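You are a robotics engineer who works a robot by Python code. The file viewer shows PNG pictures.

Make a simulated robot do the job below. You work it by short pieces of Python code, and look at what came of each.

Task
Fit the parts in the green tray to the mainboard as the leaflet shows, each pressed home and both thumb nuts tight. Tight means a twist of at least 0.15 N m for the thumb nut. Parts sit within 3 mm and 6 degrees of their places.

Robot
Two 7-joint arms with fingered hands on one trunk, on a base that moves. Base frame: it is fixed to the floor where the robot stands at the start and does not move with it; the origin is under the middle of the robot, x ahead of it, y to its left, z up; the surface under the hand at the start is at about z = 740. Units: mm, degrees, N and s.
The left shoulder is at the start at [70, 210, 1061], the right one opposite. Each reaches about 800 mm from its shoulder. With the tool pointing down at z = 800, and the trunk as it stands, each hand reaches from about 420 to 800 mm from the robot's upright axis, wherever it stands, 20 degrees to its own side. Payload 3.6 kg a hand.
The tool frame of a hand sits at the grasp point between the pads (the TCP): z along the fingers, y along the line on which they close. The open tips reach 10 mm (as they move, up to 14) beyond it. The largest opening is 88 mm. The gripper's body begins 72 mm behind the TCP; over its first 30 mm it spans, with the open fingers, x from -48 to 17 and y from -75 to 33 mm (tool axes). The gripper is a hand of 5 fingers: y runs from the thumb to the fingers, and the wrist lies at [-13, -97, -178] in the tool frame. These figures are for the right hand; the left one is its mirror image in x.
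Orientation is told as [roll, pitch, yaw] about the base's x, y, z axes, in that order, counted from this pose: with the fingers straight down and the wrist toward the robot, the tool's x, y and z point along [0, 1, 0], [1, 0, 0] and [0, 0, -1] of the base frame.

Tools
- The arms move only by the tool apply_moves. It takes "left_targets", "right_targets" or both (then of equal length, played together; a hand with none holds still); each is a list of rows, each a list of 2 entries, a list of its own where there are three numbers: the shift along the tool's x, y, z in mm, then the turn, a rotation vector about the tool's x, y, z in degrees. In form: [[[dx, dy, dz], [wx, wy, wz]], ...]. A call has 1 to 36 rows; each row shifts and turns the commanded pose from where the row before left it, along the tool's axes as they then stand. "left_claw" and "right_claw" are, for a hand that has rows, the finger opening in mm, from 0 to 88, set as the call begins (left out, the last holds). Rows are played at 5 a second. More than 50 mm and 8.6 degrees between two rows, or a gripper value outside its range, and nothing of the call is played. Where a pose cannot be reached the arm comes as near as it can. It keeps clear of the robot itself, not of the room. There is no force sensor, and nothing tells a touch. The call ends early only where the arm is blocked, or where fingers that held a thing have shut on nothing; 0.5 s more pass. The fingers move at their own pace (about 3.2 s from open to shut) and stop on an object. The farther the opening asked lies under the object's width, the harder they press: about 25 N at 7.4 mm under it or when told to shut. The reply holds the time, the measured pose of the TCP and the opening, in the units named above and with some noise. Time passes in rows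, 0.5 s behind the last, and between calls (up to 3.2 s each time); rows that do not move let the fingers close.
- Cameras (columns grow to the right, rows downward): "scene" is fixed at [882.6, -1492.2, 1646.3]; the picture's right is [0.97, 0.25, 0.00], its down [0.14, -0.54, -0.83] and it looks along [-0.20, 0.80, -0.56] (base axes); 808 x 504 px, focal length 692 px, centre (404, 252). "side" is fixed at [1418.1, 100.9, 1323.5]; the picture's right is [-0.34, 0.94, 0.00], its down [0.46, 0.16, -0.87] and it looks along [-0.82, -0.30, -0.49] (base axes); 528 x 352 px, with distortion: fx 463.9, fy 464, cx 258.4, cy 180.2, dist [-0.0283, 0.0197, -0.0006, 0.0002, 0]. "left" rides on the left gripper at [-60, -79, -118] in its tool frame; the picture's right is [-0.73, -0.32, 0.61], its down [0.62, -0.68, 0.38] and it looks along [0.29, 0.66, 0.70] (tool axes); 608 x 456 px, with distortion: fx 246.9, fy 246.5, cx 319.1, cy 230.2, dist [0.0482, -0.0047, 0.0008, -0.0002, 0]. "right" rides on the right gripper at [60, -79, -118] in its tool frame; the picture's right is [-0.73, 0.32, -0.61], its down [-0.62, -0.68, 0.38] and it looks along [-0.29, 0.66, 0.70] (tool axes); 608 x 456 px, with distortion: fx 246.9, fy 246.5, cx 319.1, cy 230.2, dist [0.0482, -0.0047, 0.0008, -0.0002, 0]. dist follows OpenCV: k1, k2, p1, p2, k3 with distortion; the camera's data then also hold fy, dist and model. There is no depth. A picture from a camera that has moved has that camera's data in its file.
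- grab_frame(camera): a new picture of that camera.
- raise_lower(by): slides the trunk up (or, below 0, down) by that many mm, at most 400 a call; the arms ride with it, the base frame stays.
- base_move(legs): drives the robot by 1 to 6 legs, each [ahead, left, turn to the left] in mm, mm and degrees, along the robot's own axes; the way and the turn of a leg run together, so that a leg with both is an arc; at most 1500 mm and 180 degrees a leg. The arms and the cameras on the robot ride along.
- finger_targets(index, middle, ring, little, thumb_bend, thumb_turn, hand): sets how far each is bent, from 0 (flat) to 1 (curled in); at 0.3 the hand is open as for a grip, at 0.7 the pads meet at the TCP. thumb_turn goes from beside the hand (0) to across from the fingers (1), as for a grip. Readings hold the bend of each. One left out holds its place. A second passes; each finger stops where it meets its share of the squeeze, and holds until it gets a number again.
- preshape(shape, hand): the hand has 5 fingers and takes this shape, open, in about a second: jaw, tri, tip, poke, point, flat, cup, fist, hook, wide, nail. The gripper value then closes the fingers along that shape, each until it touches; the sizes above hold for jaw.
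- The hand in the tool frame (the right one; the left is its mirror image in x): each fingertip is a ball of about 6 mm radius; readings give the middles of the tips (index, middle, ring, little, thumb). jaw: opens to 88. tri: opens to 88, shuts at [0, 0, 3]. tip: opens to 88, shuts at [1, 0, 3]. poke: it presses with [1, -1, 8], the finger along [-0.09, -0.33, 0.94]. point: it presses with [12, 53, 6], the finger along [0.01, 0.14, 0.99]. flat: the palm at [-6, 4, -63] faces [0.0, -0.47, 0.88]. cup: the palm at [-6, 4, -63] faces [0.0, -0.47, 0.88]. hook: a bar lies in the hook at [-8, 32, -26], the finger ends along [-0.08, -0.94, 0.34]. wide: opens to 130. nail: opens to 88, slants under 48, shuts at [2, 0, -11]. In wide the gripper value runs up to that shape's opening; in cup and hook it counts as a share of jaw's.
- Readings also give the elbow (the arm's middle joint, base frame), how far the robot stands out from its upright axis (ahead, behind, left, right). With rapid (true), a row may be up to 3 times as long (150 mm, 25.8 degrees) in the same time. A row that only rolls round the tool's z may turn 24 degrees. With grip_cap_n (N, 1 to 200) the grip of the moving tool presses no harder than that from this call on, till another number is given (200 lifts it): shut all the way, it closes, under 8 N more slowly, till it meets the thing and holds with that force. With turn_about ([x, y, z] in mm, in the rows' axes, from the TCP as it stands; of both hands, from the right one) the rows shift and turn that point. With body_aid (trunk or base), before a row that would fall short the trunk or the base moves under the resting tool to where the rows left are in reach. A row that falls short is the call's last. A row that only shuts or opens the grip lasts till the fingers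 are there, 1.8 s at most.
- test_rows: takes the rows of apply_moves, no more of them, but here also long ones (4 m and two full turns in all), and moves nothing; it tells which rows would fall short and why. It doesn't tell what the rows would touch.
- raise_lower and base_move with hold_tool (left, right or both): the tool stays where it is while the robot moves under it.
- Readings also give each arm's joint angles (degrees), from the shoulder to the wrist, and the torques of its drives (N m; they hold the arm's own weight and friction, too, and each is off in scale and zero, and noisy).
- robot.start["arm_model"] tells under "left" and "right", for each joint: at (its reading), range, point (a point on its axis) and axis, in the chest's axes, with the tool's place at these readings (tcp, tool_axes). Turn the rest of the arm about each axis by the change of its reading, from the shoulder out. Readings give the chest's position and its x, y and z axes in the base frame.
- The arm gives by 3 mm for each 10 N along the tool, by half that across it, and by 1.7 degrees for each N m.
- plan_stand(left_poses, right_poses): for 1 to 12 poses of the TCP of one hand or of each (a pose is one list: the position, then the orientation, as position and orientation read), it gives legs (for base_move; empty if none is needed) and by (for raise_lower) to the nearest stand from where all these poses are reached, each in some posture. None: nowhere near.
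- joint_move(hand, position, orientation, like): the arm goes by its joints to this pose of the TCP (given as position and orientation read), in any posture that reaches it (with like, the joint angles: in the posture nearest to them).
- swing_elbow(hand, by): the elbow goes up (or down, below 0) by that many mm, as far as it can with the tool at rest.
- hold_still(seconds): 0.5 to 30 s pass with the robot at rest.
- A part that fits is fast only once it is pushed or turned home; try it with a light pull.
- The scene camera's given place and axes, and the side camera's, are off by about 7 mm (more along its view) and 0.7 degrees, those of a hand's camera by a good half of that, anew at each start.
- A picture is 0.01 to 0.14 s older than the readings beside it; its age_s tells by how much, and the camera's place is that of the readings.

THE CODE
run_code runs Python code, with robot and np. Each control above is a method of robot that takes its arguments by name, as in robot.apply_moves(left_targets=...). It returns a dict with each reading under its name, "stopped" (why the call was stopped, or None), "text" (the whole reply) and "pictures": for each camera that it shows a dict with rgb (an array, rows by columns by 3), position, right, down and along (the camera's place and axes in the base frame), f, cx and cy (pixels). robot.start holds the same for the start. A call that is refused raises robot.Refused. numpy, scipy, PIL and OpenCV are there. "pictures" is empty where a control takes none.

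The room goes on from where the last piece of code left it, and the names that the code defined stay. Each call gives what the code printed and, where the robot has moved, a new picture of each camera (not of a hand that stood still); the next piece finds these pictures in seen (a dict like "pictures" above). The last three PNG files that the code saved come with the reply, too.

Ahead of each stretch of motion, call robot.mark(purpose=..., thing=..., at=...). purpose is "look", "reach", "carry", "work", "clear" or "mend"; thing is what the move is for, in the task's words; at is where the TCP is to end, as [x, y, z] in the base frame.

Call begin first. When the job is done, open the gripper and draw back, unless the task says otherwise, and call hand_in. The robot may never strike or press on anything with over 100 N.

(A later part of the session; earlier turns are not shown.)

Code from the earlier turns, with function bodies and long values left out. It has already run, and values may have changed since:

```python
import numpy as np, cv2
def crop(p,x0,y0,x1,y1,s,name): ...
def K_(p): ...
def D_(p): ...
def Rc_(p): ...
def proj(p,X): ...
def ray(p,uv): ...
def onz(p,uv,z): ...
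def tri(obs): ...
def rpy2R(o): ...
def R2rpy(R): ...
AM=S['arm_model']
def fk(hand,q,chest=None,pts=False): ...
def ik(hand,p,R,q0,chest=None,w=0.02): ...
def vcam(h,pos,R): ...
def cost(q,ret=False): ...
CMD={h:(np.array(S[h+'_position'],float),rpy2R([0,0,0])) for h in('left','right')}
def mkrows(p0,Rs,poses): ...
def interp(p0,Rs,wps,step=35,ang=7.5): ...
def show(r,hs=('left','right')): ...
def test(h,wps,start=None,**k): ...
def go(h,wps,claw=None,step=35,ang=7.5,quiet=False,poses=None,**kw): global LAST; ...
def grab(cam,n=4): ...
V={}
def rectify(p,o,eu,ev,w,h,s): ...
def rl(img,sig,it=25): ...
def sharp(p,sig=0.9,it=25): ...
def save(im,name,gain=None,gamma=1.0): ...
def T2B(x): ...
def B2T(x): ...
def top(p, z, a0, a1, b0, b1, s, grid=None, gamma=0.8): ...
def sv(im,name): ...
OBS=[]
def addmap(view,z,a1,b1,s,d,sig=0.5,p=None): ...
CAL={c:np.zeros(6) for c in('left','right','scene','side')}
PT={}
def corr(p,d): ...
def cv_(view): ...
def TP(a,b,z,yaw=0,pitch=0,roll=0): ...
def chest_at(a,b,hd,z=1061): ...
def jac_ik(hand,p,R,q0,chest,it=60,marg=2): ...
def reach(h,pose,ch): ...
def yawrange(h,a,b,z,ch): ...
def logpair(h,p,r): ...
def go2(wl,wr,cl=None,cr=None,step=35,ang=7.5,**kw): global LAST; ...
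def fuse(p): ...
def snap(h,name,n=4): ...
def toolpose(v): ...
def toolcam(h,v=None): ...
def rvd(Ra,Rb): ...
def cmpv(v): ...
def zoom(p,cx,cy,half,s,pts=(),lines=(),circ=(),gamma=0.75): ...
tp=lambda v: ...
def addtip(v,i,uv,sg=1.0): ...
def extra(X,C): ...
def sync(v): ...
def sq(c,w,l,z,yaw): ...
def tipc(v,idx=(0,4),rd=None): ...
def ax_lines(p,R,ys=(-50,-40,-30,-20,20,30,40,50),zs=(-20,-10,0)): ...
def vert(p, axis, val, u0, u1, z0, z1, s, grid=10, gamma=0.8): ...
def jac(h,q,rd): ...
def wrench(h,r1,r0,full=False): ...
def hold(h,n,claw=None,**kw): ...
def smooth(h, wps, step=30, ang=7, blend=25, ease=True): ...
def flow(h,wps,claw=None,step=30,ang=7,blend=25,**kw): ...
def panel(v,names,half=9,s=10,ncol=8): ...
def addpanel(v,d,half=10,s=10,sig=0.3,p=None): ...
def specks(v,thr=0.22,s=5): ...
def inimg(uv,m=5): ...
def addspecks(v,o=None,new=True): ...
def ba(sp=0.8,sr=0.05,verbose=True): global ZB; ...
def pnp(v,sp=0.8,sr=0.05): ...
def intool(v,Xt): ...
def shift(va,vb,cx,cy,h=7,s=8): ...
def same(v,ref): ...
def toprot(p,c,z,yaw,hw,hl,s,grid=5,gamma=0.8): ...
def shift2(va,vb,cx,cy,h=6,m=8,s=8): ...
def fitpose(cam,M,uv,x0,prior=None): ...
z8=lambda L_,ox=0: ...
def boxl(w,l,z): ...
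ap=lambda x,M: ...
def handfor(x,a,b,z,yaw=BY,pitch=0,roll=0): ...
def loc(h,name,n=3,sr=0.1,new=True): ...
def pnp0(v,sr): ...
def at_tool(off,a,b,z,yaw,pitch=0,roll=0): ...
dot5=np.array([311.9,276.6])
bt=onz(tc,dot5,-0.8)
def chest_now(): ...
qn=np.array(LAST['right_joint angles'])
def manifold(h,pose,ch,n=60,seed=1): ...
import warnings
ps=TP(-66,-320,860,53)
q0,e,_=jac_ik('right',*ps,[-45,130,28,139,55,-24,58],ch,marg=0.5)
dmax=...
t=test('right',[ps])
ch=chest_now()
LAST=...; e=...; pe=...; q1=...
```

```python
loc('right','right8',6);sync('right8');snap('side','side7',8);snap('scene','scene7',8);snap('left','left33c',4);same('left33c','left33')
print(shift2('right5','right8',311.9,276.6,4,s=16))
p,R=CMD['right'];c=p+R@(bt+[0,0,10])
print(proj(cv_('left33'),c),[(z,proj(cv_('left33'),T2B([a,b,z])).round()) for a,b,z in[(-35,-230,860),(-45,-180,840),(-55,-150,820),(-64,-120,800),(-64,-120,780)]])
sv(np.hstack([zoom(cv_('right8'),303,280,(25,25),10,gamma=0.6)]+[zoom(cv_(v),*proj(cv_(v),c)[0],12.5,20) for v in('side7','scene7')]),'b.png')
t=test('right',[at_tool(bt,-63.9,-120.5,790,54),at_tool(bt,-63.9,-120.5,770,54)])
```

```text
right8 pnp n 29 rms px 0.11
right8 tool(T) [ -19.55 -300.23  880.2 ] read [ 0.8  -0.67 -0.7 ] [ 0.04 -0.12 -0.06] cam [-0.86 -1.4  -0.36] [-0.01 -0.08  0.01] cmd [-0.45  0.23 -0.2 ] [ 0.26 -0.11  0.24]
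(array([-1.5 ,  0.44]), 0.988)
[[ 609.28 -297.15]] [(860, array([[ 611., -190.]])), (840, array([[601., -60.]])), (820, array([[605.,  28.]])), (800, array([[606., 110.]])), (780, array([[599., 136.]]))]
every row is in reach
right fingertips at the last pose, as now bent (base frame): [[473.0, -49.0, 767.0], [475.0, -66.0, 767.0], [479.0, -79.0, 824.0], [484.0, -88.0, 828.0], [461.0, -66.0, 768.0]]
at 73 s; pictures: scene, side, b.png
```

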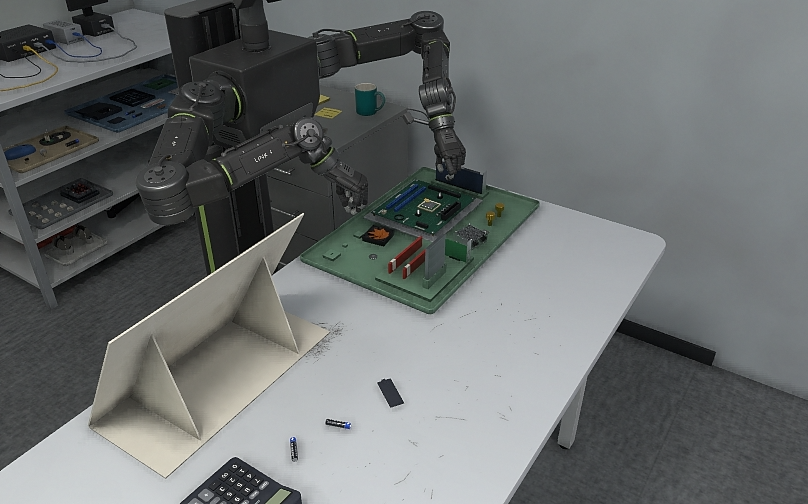

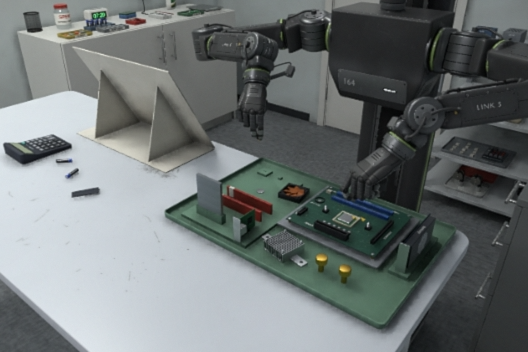

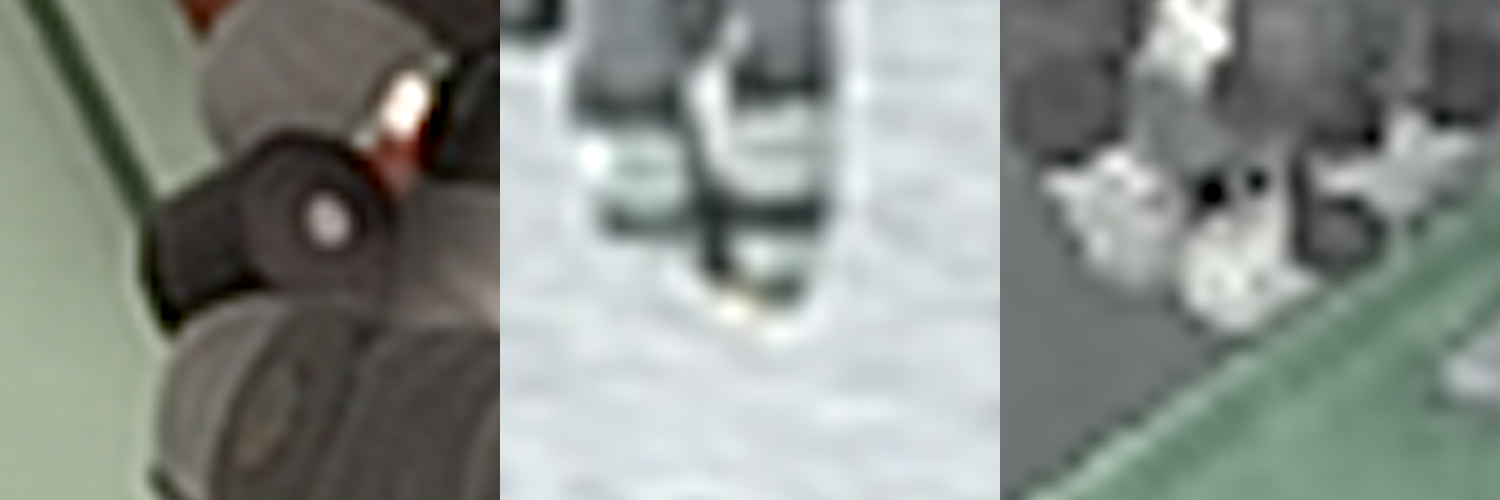

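```python
bt=onz(toolcam('right'),dot5+[-1.5,0.44],-0.8);print(bt)
r=flow('right',[at_tool(bt,-62,-126,810,54),at_tool(bt,-63.9,-120.5,788,54)],step=34,blend=15);r0=r
loc('right','right9',8);snap('left','left33b',4);same('left33b','left33')
print(shift2('right5','right9',311.9,276.6,4,s=16))
c=T2B([-64,-120.5,778])
sv(np.hstack([zoom(cv_('right9'),303,280,(25,25),14,gamma=0.6),zoom(cv_('left33b'),585,138,25,14,gamma=0.6)]),'b.png')
```

```text
[ 2.94  0.14 -0.8 ]
t 75.8 stopped None
right pos [471.0, -61.0, 788.8] ori [0.1, -0.4, 35.2] gap 3.1 | cmd [472.1 -60.8 787.2] [ 0.   0.  35.1]
   q [67.7, 30.0, -86.9, 125.8, 43.8, -66.7, 45.1] tau [11.33, 1.33, 4.91, 2.6, -0.15, 0.44, -0.06]
   tips [[6.9, 9.0, 2.9], [-7.6, 0.6, 2.3], [-20.0, -3.9, -54.5], [-30.5, -4.7, -58.2], [0.0, -11.3, 2.2]]
right9 pnp n 23 rms px 0.13
right9 tool(T) [ -62.41 -122.95  788.26] read [-0.15  0.05  0.54] [0.17 0.09 0.01] cam [ 0.53 -1.43  0.36] [0.11 0.1  0.09] cmd [ 0.81  0.6  -1.06] [-0.21  0.24 -0.09]
(array([-1.38,  0.38]), 0.993)
at 76 s; pictures: scene, right, side, b.png
```

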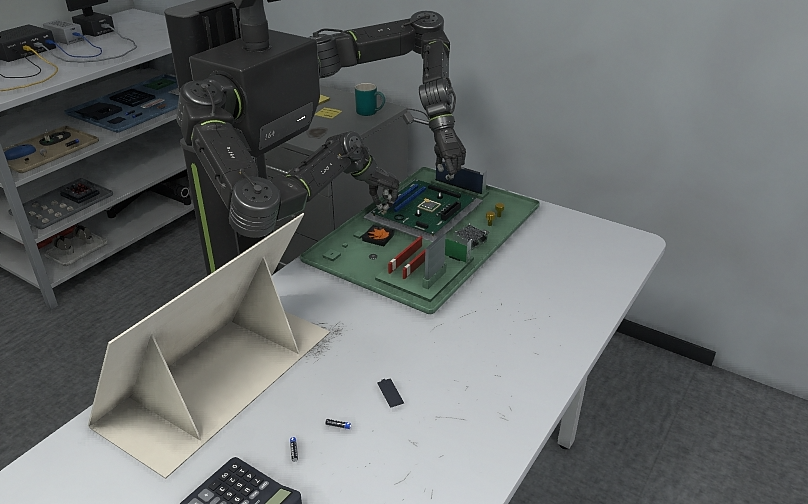

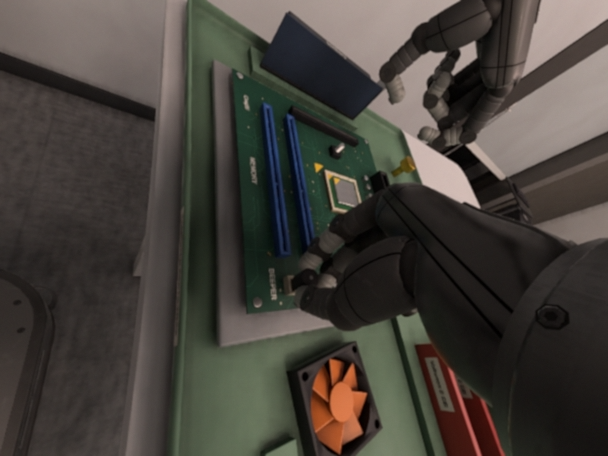

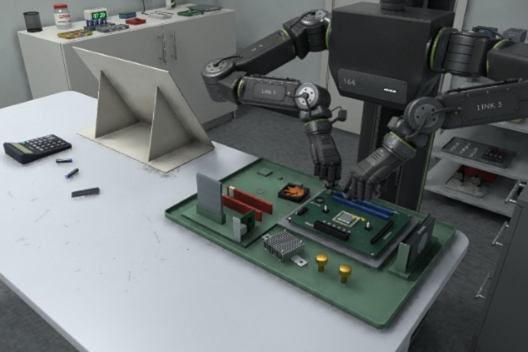

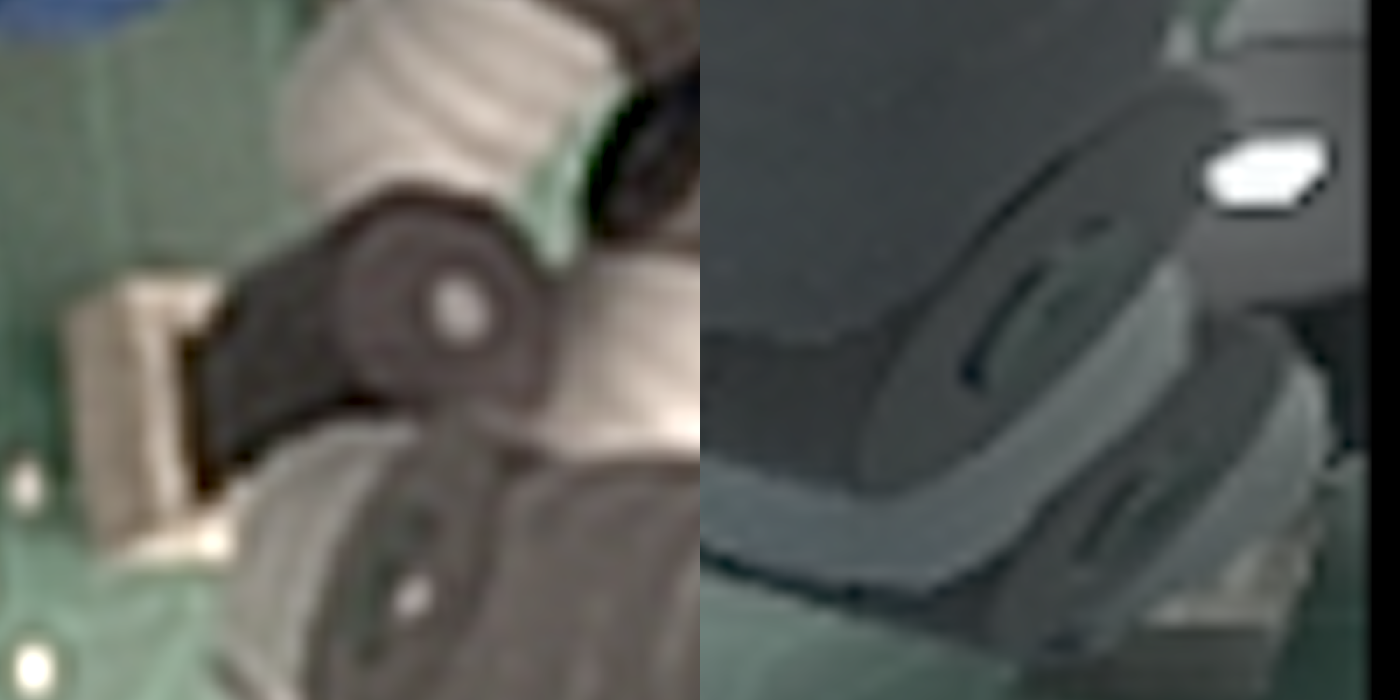

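```python
addpanel('left33',dict(bsk=(143,143)),12,12);addpanel('right1',dict(bsk=(134,141)),12,12)
addpanel('left26',dict(bsk=(144,143)),12,12,sig=0.5);addpanel('left24',dict(bsk=(143,144)),12,12,sig=0.5)
ba(sr=0.08,verbose=False);same('left33b','left33');print(PT['bsk'],PT['buz'],CAL['right'])
Xd,e=tri([(cv_('right9'),(310.9,276.9)),(cv_('left33b'),(600.57,125.3))]);print(B2T(Xd),e,intool('right9',B2T(Xd)))
def circ3(c,ax,r,n=48):
    ax=np.array(ax,float)/np.linalg.norm(ax);e1=np.cross(ax,[1,0.1,0]);e1/=np.linalg.norm(e1);e2=np.cross(ax,e1);t=np.linspace(0,2*np.pi,n)
    return np.array(c)+r*(np.outer(np.cos(t),e1)+np.outer(np.sin(t),e2))
bt=intool('right9',B2T(Xd))
def cyl(c,ax,r=6,h=12): ax=np.array(ax,float)/np.linalg.norm(ax);return [circ3(c+0.4*ax,ax,r),(circ3(c+h*ax,ax,r),1)]
p9,R9=toolpose('right9')
sv(np.vstack([np.hstack([zoom(cv_('right2'),292,289,18,14,gamma=0.6,lines=cyl(T2B(PT['buz']),[0,0,-1])),zoom(toolcam('right','right8'),303,280,18,14,gamma=0.6,lines=cyl(bt,[0,0,1])),zoom(cv_('left33b'),592,135,18,14,gamma=0.45,lines=cyl(Xd,R9[:,2]))])]),'b.png')
```

```text
shift of the map [-0.02 -0.16  0.11] ZB 762.12
[ -63.85 -120.4   768.  ] [ -72.68 -320.28  761.36] [ 0.2  -2.38 -0.94 -0.11  0.28 -0.09]
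[ -63.45 -120.87  787.99] [array([-0.1, -0. ]), array([-0.1, -0.1])] [2.33 1.08 0.14]
at 76 s; pictures: b.png
```

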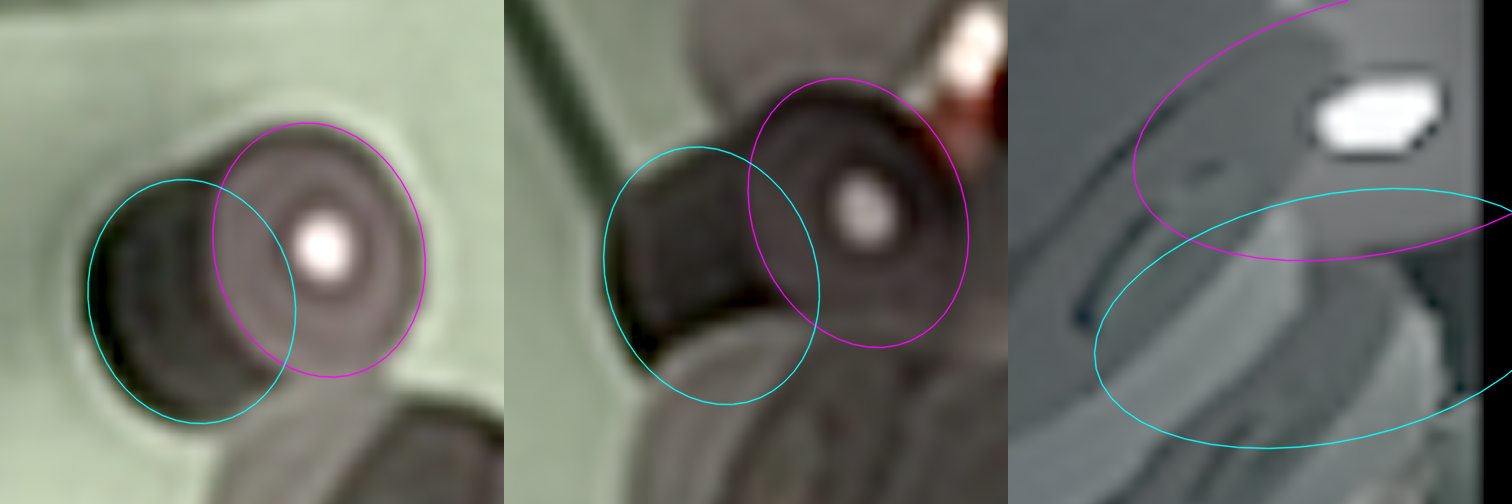

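```python
sync('right9');k=PT['bsk']
robot.mark(purpose='work',thing='buzzer',at=T2B([k[0],k[1],780]).round().tolist())
BZ=lambda z,yaw=54,da=0,db=0:at_tool(bt,k[0]+da,k[1]+0.2+db,z,yaw,0,1.5)
r=go('right',None,poses=[BZ(z) for z in(787.5,786,784.5,783,781.5,780.3)]);print(wrench('right',r,r0))
def buzdot(rv,lv,guess):
    obs=[]
    for v in(rv,lv):
        p=cv_(v);uv=proj(p,guess)[0];g=V[v]['rgbf'].mean(2);x0,y0=int(round(uv[0])),int(round(uv[1]));w=cv2.GaussianBlur(g,(0,0),0.8)[y0-5:y0+6,x0-5:x0+6]
        y,x=np.unravel_index(w.argmax(),w.shape);x0+=x-5;y0+=y-5;h=3 if v.startswith('r') else 5;w=g[y0-h:y0+h+1,x0-h:x0+h+1];w=np.clip(w-(w.max()+w.min())/2,0,None);yy,xx=np.mgrid[:w.shape[0],:w.shape[1]]
        obs.append((p,(x0-h+(w*xx).sum()/w.sum(),y0-h+(w*yy).sum()/w.sum())))
    X,e=tri(obs);print('dot',B2T(X),e,'in tool',intool(rv,B2T(X)));return B2T(X)
def buzlook(n):
    loc('right',n,5);snap('left','L'+n,3);same('L'+n,'left33');p,R=toolpose(n);X=buzdot(n,'L'+n,p+R@bt)
    sv(np.hstack([zoom(cv_(n),303,280,(25,25),12,gamma=0.6,lines=cyl(T2B([k[0],k[1],780]),[0,0,-1])),zoom(cv_('L'+n),585,138,25,12,gamma=0.6)]),'b.png');return X
buzlook('right10')
```

```text
t 77.2 stopped None
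right pos [471.9, -59.3, 781.2] ori [1.7, 0.1, 35.3] gap 3.1 | cmd [471.1 -60.6 780.4] [ 1.5  0.  35.1]
   q [67.5, 30.1, -87.6, 124.6, 45.0, -64.6, 45.0] tau [9.9, -0.09, 4.03, 2.42, 0.0, 0.6, 0.05]
   tips [[6.9, 9.0, 2.9], [-7.9, -1.4, 3.3], [-20.0, -3.9, -54.5], [-30.5, -4.7, -58.2], [0.0, -11.3, 2.2]]
[ 0.08 -2.71  3.59]
right10 pnp n 22 rms px 0.14
right10 tool(T) [ -62.87 -121.82  781.45] read [ 0.6   0.83 -0.25] [-0.01 -0.07  0.07] cam [-0.2  -1.21  0.06] [-0.04  0.08  0.03] cmd [ 0.27 -0.62 -1.07] [-0.05 -0.29 -0.13]
dot [ -64.22 -119.82  781.64] [array([0., 0.]), array([0., 0.])] in tool [ 2.28  0.83 -0.13]
at 77 s; pictures: scene, right, side, b.png
```

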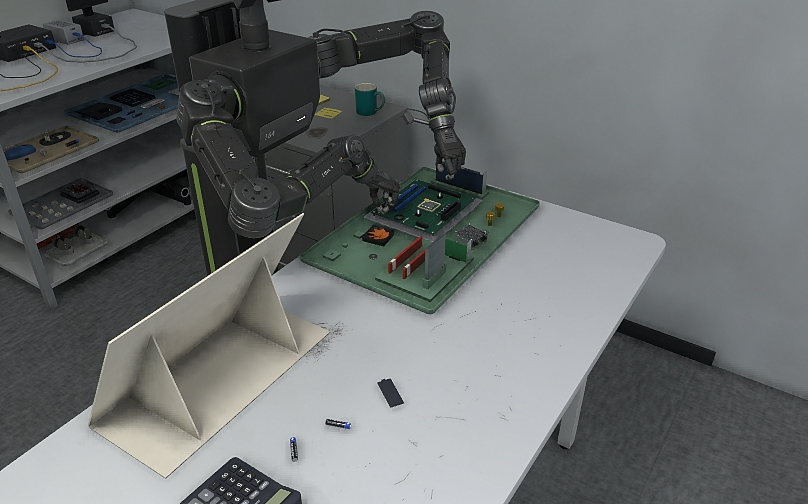

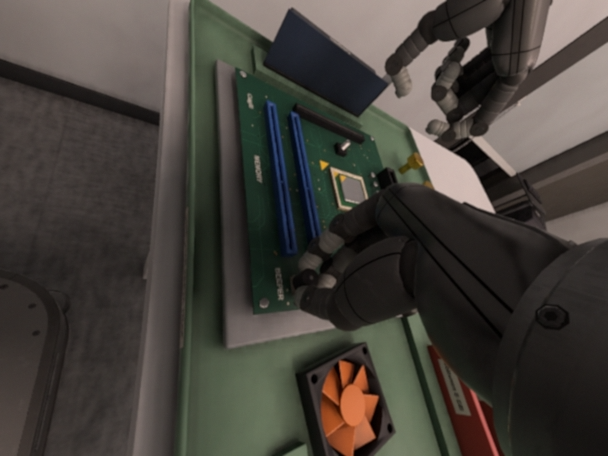

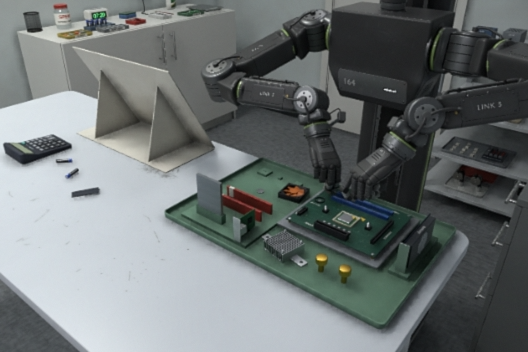

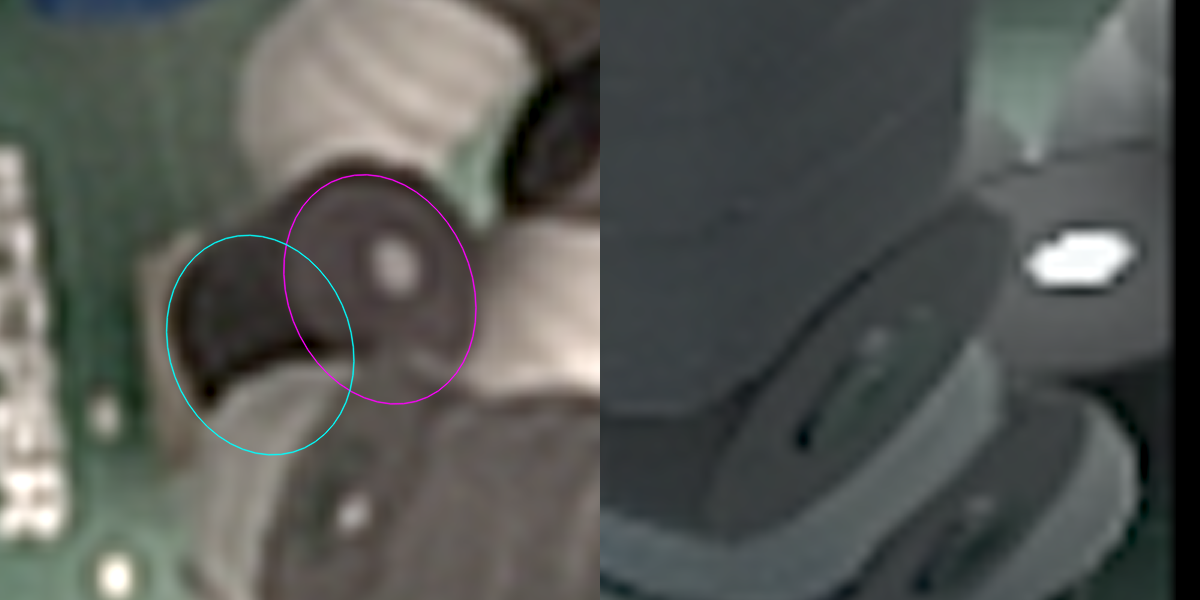

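```python
r=go('right',None,poses=[BZ(z,db=-0.5,da=0.2) for z in(779,777.8,776.8)]);print(wrench('right',r,r0))
buzlook('right11')
```

```text
t 78.1 stopped None
right pos [471.4, -60.2, 779.3] ori [1.7, 0.0, 35.3] gap 4.6 | cmd [471.1 -61.1 776.9] [ 1.5  0.  35.1]
   q [67.2, 30.3, -87.8, 124.4, 44.6, -64.2, 44.8] tau [8.21, 1.21, 2.5, 2.59, 0.3, 0.2, -0.06]
   tips [[7.7, 8.2, 3.3], [-7.8, -1.0, 2.7], [-21.2, -3.9, -55.1], [-31.2, -4.5, -59.1], [0.0, -11.3, 2.2]]
[ 1.22 -1.27  6.32]
right11 pnp n 23 rms px 0.12
right11 tool(T) [ -62.76 -122.09  779.28] read [0.32 0.09 0.02] [ 0.01 -0.06  0.12] cam [-0.33 -0.01 -0.03] [0.03 0.1  0.1 ] cmd [ 0.37 -0.85 -2.4 ] [-0.1  -0.22 -0.08]
dot [ -63.91 -120.28  780.32] [array([0.1, 0. ]), array([0.1, 0.1])] in tool [ 2.02  0.79 -0.98]
at 78 s; pictures: scene, side, b.png
```

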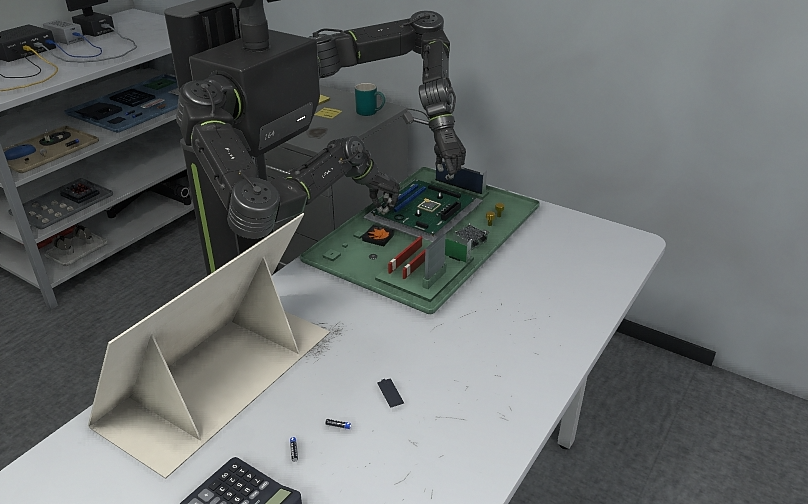

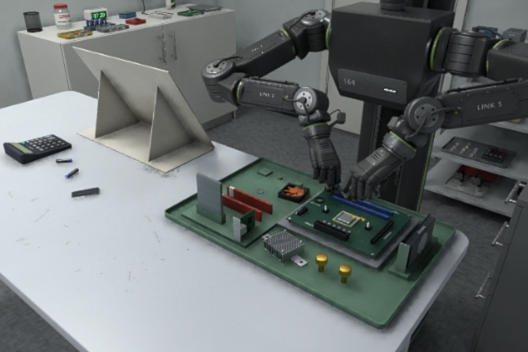

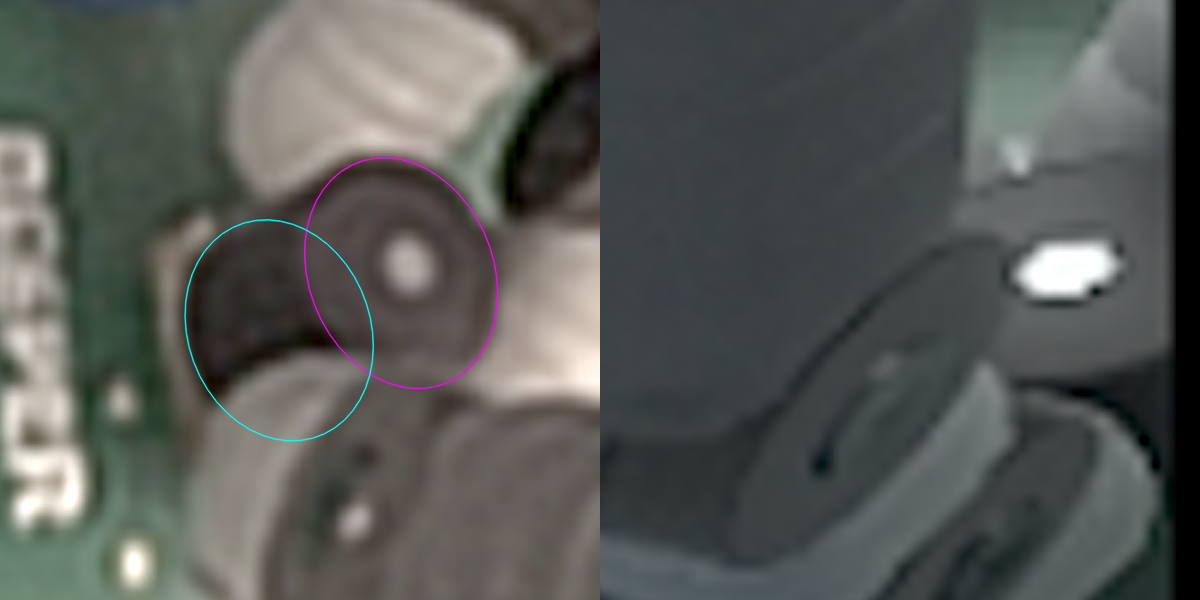

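```python
r=go('right',None,poses=[BZ(z,db=-0.5,da=0.2) for z in(775.5,774)],quiet=True);print(wrench('right',r,r0))
buzlook('right12')
r=go('right',None,poses=[BZ(z,db=-0.5,da=0.2) for z in(777,779.5,781.3)]);print(wrench('right',r,r0))
buzlook('right13')
```

```text
[-0.05 -2.27 10.91]
right12 pnp n 20 rms px 0.12
right12 tool(T) [ -62.57 -121.98  778.55] read [ 0.39  1.34 -0.15] [ 0.14 -0.03 -0.12] cam [-0.18 -0.33  0.62] [0.   0.04 0.1 ] cmd [ 0.17 -0.96 -4.47] [-0.2  -0.15 -0.12]
dot [ -63.75 -120.35  780.15] [array([0.2, 0.1]), array([0.2, 0.1])] in tool [ 1.96  0.63 -1.55]
t 79.5 stopped None
right pos [472.8, -60.6, 779.2] ori [1.8, 0.1, 35.3] gap 4.7 | cmd [471.1 -61.1 781.4] [ 1.5  0.  35.1]
   q [67.3, 30.3, -87.6, 124.6, 44.8, -64.5, 44.8] tau [10.95, 1.04, 4.66, 3.28, 0.03, 0.4, 0.01]
   tips [[7.7, 8.2, 3.3], [-7.5, -0.7, 3.0], [-21.2, -3.9, -55.1], [-31.2, -4.5, -59.1], [0.0, -11.3, 2.2]]
[ 1.36  0.68 -0.6 ]
right13 pnp n 23 rms px 0.11
right13 tool(T) [ -62.75 -122.37  780.09] read [ 1.76  0.44 -0.89] [ 0.06 -0.04  0.09] cam [ 0.55 -0.01  0.45] [ 0.03 -0.05 -0.05] cmd [ 0.36 -0.57  1.29] [-0.04 -0.34 -0.11]
dot [ -64.21 -120.49  780.79] [array([-0., -0.]), array([-0., -0.])] in tool [ 2.3   0.67 -0.64]
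at 80 s; pictures: scene, side, b.png
```

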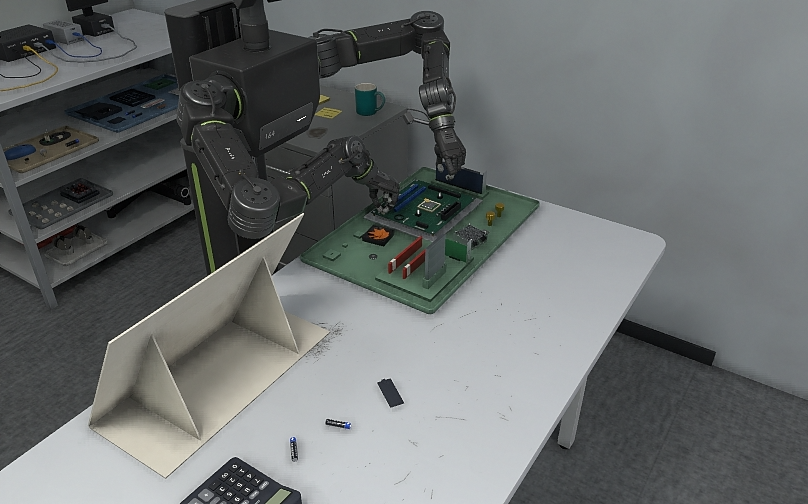

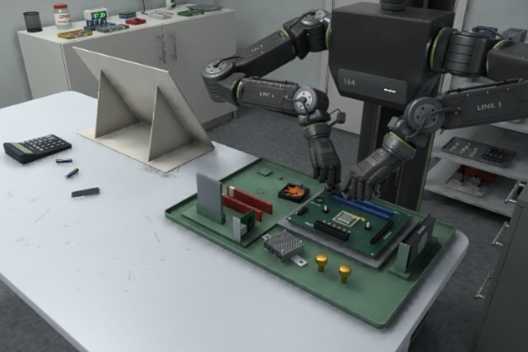

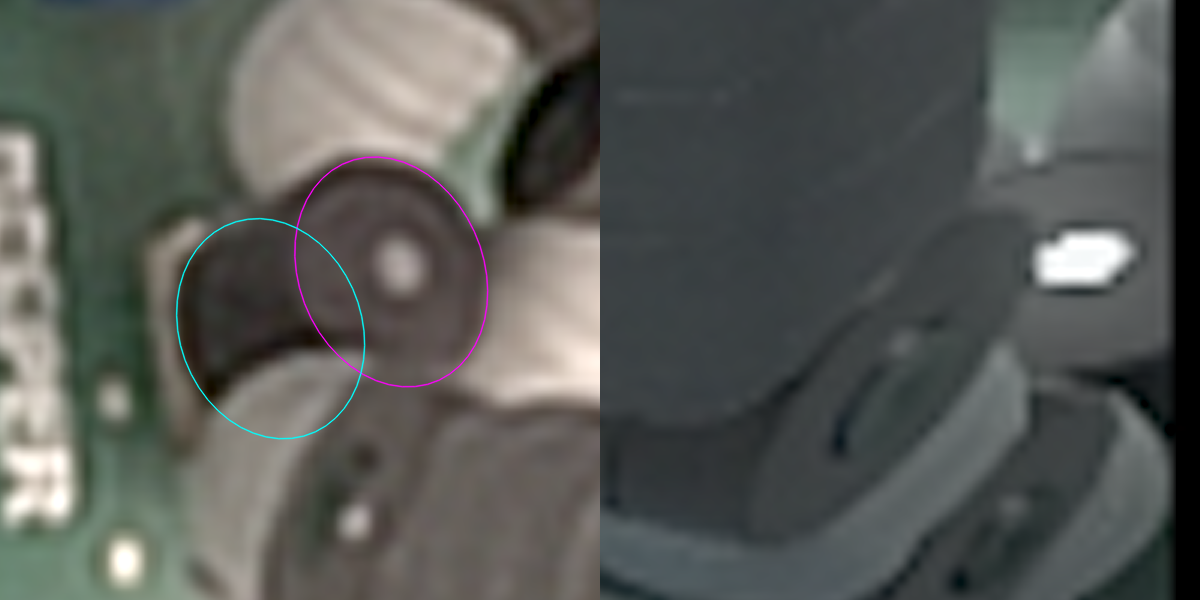

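```python
r=go('right',None,poses=[BZ(z,db=-0.5,da=0.2) for z in(782.8,782.8)]);print(wrench('right',r,r0))
buzlook('right14')
```

```text
t 80.4 stopped None
right pos [472.0, -61.1, 780.9] ori [1.8, 0.1, 35.1] gap 3.1 | cmd [471.1 -61.1 782.9] [ 1.5  0.  35.1]
   q [67.4, 30.2, -87.5, 124.7, 44.9, -64.8, 44.9] tau [11.96, -1.14, 6.19, 4.57, 0.06, 1.38, 0.16]
   tips [[7.5, 8.8, 2.8], [-7.4, 1.0, 2.7], [-21.2, -3.9, -55.1], [-31.4, -5.5, -59.6], [0.9, -11.3, 1.9]]
[ 2.63 -2.79 -4.46]
right14 pnp n 23 rms px 0.12
right14 tool(T) [ -62.2  -123.01  780.68] read [0.61 0.35 0.22] [ 0.14 -0.06 -0.1 ] cam [-0.27  0.23  0.28] [-0.06 -0.04  0.02] cmd [-0.19  0.07  2.2 ] [ 0.05 -0.36 -0.1 ]
dot [ -64.2  -120.31  780.45] [array([-0.4, -0.2]), array([-0.4, -0.3])] in tool [3.19 1.02 0.32]
at 80 s; pictures: scene, side, b.png
```

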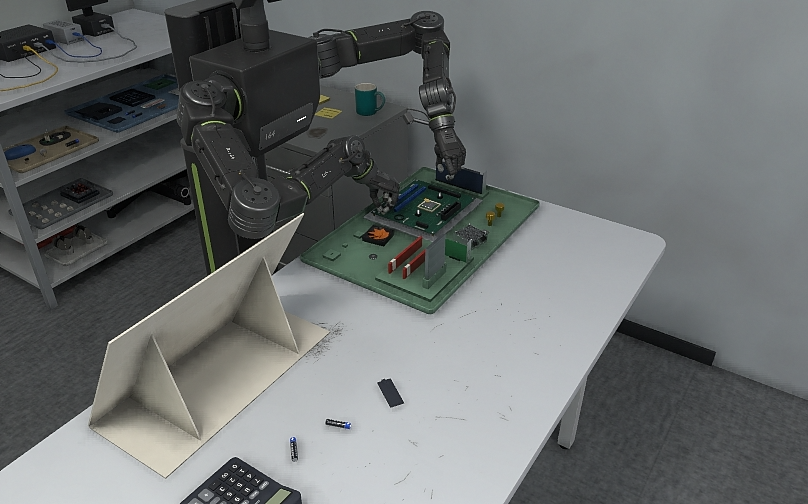

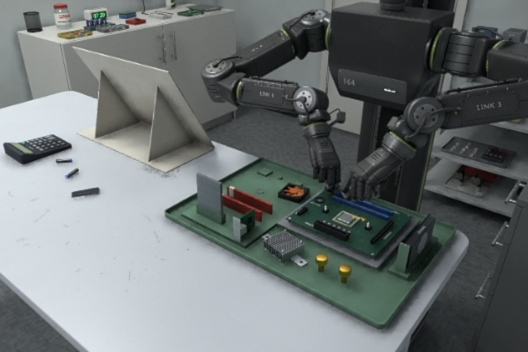

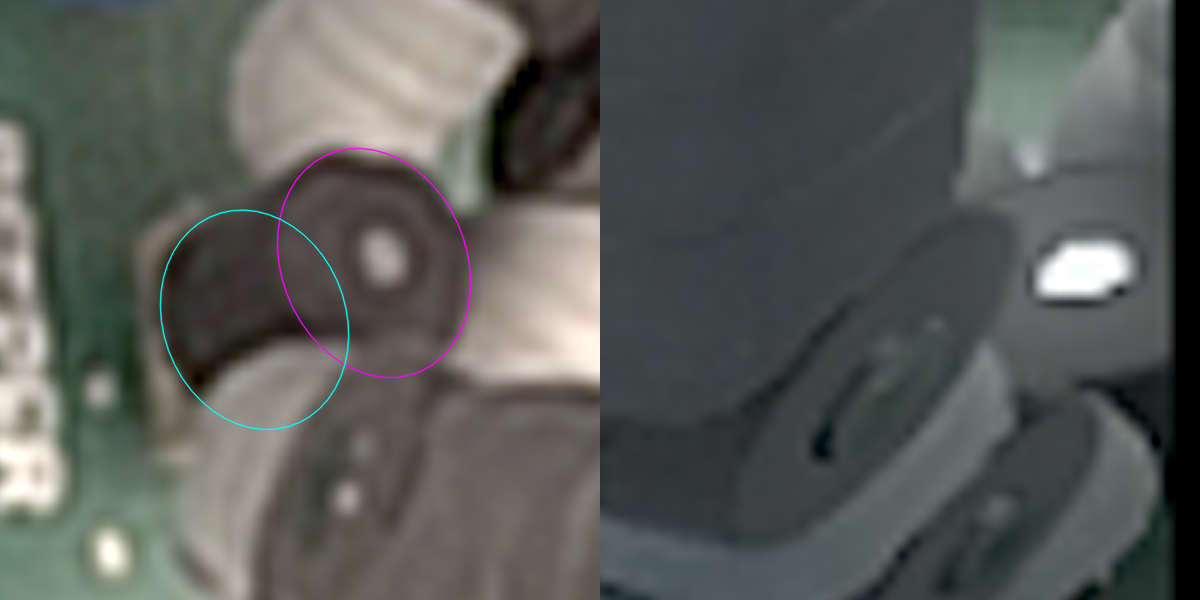

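```python
robot.mark(purpose='clear',thing='buzzer',at=T2B([-62,-125,810]).round().tolist())
r=go('right',None,poses=[BZ(z,db=-0.5,da=0.2) for z in(780,780,780,780,781,786,797,810)],claw=28,grip_cap_n=200,quiet=True)
cn=PT['coin'].copy();NO=np.array([3,0.7,0])
robot.mark(purpose='reach',thing='coin cell',at=T2B([cn[0],cn[1],739]).round().tolist())
LAST=robot.preshape(shape='nail',hand='right')
W=[at_tool(NO,-10,-235,800,38),at_tool(NO,cn[0],cn[1],775,35),at_tool(NO,cn[0],cn[1],760,35)]
t=test('right',W+[at_tool(NO,cn[0],cn[1],738,35),at_tool(NO,-20,-118,790,35),at_tool(NO,-20,-118,760,35)])
loc('right','right15',5);snap('left','left33d',3);same('left33d','left33')
p,R=toolpose('right15');buzdot('right15','left33d',T2B([k[0],k[1],780.2]))
sv(np.hstack([zoom(cv_('right15'),*proj(cv_('right15'),T2B([k[0],k[1],775]))[0],(25,25),10,gamma=0.6,lines=cyl(T2B([k[0],k[1],780]),[0,0,-1])),zoom(cv_('left33d'),585,138,25,10,gamma=0.6)]),'b.png')
```

```text
every row is in reach
right fingertips at the last pose, as now bent (base frame): [[560.0, -58.0, 757.0], [512.0, -80.0, 797.0], [513.0, -94.0, 806.0], [515.0, -104.0, 811.0], [465.0, -86.0, 759.0]]
right15 pnp n 32 rms px 0.17
right15 tool(T) [ -63.04 -121.71  809.46] read [ 0.4   0.27 -0.26] [ 0.1   0.01 -0.05] cam [0.44 0.29 0.04] [0.09 0.07 0.02] cmd [ 0.65 -1.23  0.62] [ 0.01 -0.29 -0.15]
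dot [ -64.   -120.39  780.56] [array([-0., -0.]), array([-0.1, -0. ])] in tool [ 0.67  0.6  28.93]
at 86 s; pictures: scene, right, side, b.png
```

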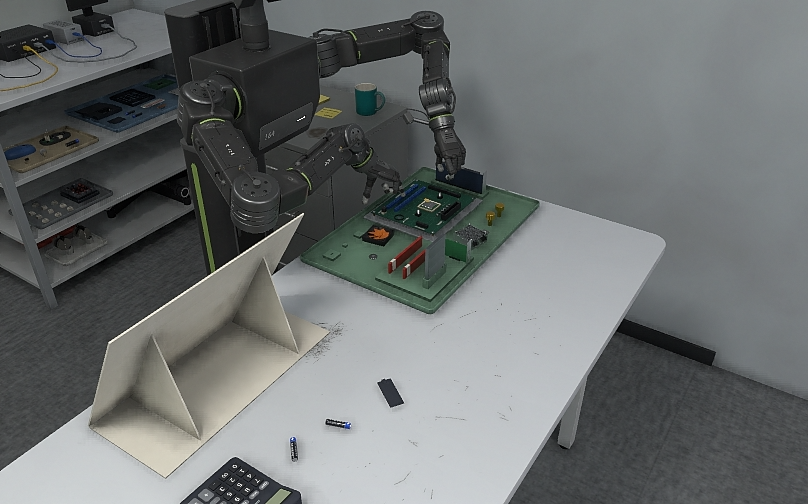

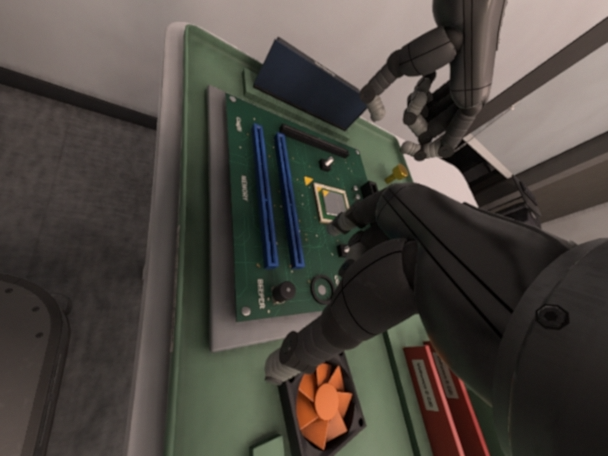

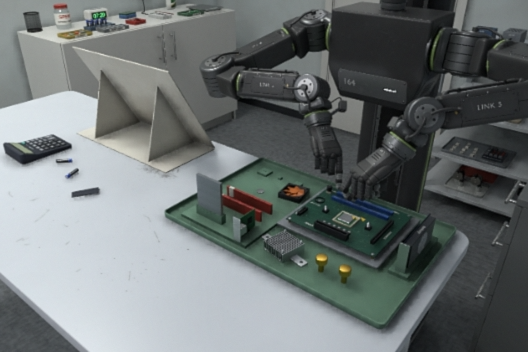

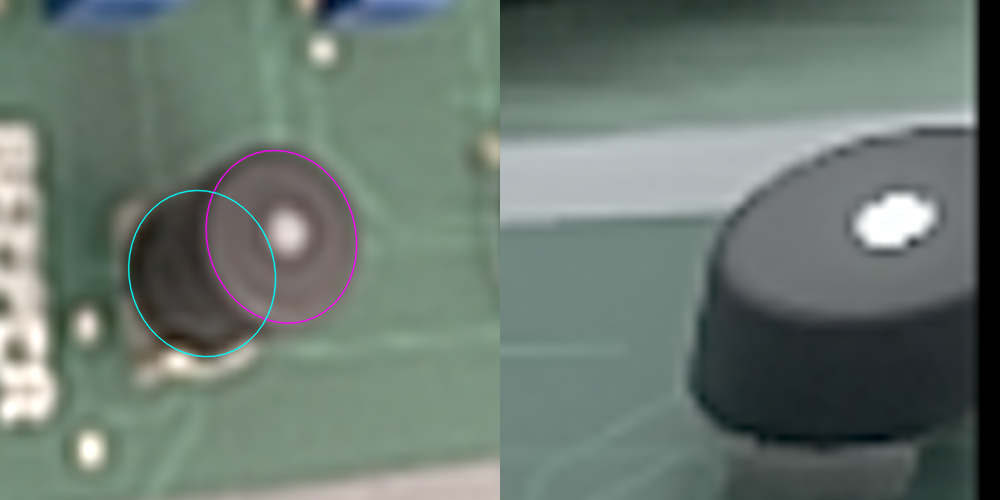

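```python
sync('right15')
r=flow('right',W[:2]+[at_tool(NO,cn[0],cn[1],748,35)],claw=27,step=30,blend=15);r0=r
snap('right','right16',6);cmpv('right16')
NN=['coin','pNL','pNR','qC','fFR','fNR','fNL','fFL']
sv(np.vstack([panel(v,NN,12,7,9) for v in('right16','right6','right8')]),'a.png')
sv(zoom(cv_('right16'),308,272,(45,50),7,circ=tipc('right16'),lines=[circ3(T2B(cn),[0,0,1],10)]),'b.png')
```

```text
t 90.4 stopped None
right pos [491.9, -227.5, 748.9] ori [0.1, -0.1, 16.3] gap 27.1 | cmd [ 491.  -227.1  748. ] [ 0.   0.  16.1]
   q [62.3, 53.2, -84.4, 122.3, 42.5, -55.3, 43.3] tau [9.67, 2.54, 4.79, 2.15, -0.21, 0.5, 0.0]
   tips [[1.5, 19.2, -11.5], [-7.2, -2.2, -39.0], [-21.6, -6.3, -46.5], [-29.4, -7.0, -51.4], [2.0, -20.1, -12.1]]
right16 tool(T) [  10.45 -274.47  749.16] read [ 0.69  0.83 -0.26] [ 0.03 -0.06  0.01] cam [-1.29 -1.53  0.47] [-0.03  0.06 -0.01] cmd [-0.29  0.91 -1.16] [-0.11 -0.04 -0.19]
at 90 s; pictures: scene, right, side, a.png, b.png
```

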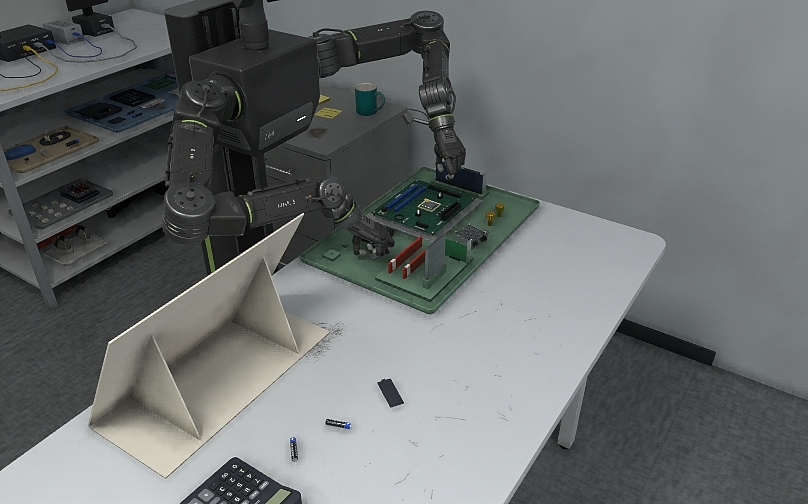

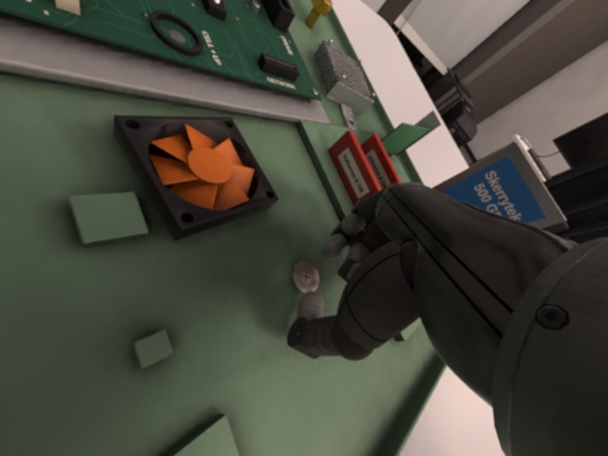

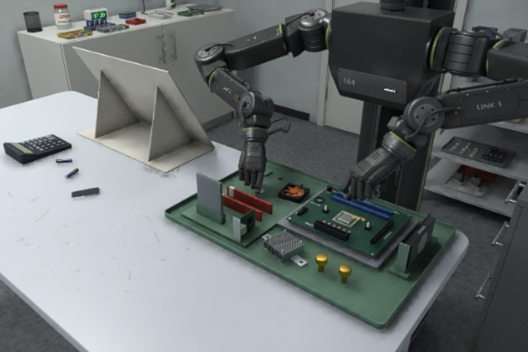

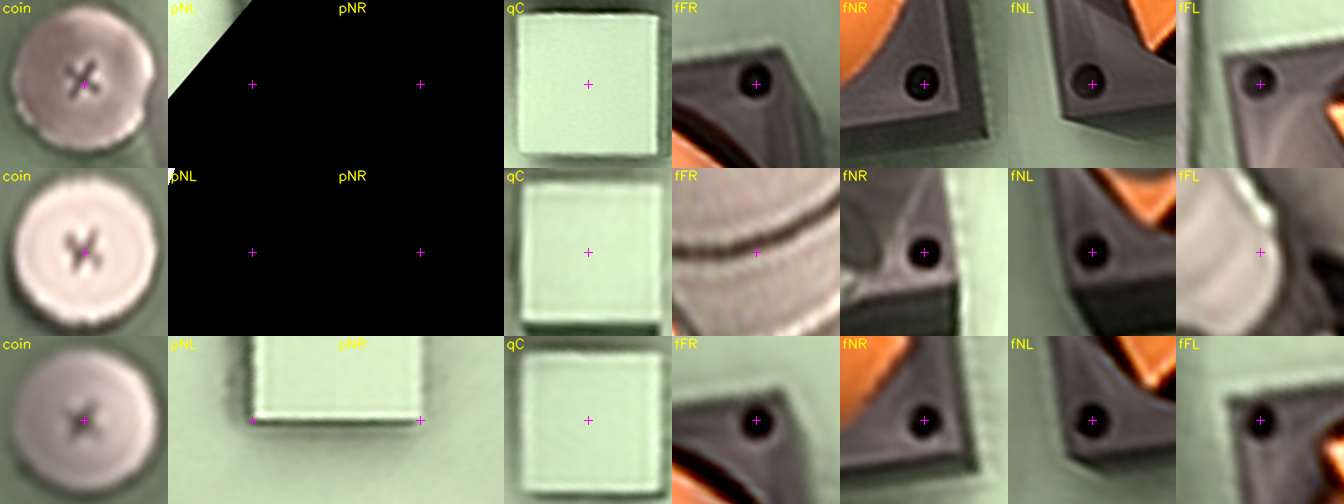

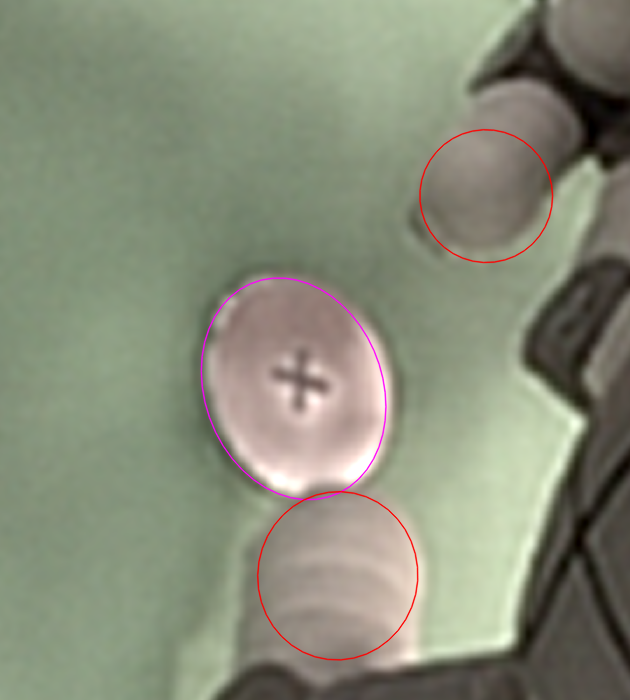

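```python
pvs={v:cv_(v) for v in('right16','right6','right8')}
addpanel('right16',dict(coin=(83,79),qC=(83,83),fFR=(84,81),fNR=(82,82),fNL=(80,81),fFL=(82,81)),12,7,p=pvs['right16'])
addpanel('right6',dict(coin=(84,82),qC=(87,84),fNR=(84,84),fNL=(84,83)),12,7,p=pvs['right6'])
addpanel('right8',dict(coin=(83,83),qC=(87,86),fFR=(85,85),fNR=(85,86),fNL=(84,86),fFL=(85,85),pNL=(83,85),pNR=(87,86)),12,7,p=pvs['right8'])
addspecks('right16',new=False)
OBS[:]=[o for o in OBS if o[0] not in('right11','right12','right13','right14')]
ba(sr=0.08,verbose=False);cmpv('right16');cn=PT['coin'].copy();print(cn,CAL['right'],CAL['left']);sync('right16')
r=go('right',[at_tool(NO,cn[0],cn[1],739.3,35)],step=3.5);w=wrench('right',r,r0);print(w)
if w[2]<1.0:
    r=go('right',[at_tool(NO,cn[0],cn[1],738.3,35)],step=3.5);w=wrench('right',r,r0);print(w)
zc=B2T(CMD['right'][0])[2]
snap('right','right17',3)
r=hold('right',2,claw=0,grip_cap_n=4);print(wrench('right',r,r0))
snap('right','right18',4)
sv(np.vstack([panel(v,NN,12,7,9) for v in('right17','right18')]),'a.png')
sv(np.hstack([zoom(cv_(v),315,272,(40,45),8) for v in('right17','right18')]),'b.png')
```

```text
shift of the map [0.01 0.01 0.05] ZB 762.17
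right16 tool(T) [  10.28 -274.54  748.8 ] read [0.86 0.89 0.1 ] [ 0.05 -0.07 -0.03] cam [-1.12 -1.46  0.83] [-0.01  0.05 -0.05] cmd [-0.13  0.98 -0.8 ] [-0.09 -0.04 -0.23]
[   8.99 -270.6   745.47] [ 0.16 -2.44 -1.03 -0.12  0.28 -0.1 ] [ 0.47  3.36 -1.03 -0.11  0.04  0.13]
t 91.8 stopped None
right pos [492.0, -226.3, 738.2] ori [0.1, -0.1, 15.8] gap 27.4 | cmd [ 491.  -227.   739.3] [ 0.   0.  16.1]
   q [62.6, 52.6, -86.4, 121.5, 40.8, -54.4, 45.1] tau [10.23, 2.57, 4.62, 1.92, -0.16, 0.42, -0.08]
   tips [[2.2, 18.4, -10.5], [-7.2, -2.2, -39.0], [-21.6, -6.3, -46.5], [-29.4, -7.0, -51.4], [2.0, -20.1, -12.1]]
[0.18 0.43 0.09]
t 92.4 stopped None
right pos [492.3, -226.1, 738.4] ori [0.1, -0.2, 15.8] gap 26.4 | cmd [ 491.  -227.   738.3] [ 0.   0.  16.1]
   q [62.6, 52.6, -86.4, 121.4, 40.7, -54.2, 45.1] tau [8.07, 3.74, 3.45, 1.82, 0.0, 0.08, -0.09]
   tips [[0.6, 19.0, -10.2], [-7.2, -2.2, -39.0], [-21.6, -6.3, -46.5], [-29.4, -7.0, -51.4], [2.0, -20.1, -12.1]]
[1.08 1.28 2.55]
t 93.8 stopped None
right pos [492.1, -226.4, 738.3] ori [0.1, -0.1, 15.8] gap 15.2 | cmd [ 491.  -227.   738.3] [ 0.   0.  16.1]
   q [62.6, 52.6, -86.4, 121.4, 40.8, -54.3, 45.0] tau [8.57, 3.26, 3.65, 1.86, -0.08, 0.23, -0.07]
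   tips [[2.4, 11.8, -11.2], [-6.9, -2.5, -44.5], [-21.4, -6.2, -50.0], [-29.7, -6.8, -54.1], [2.2, -14.5, -12.3]]
[0.39 0.53 2.48]
at 94 s; pictures: scene, right, side, a.png, b.png
```

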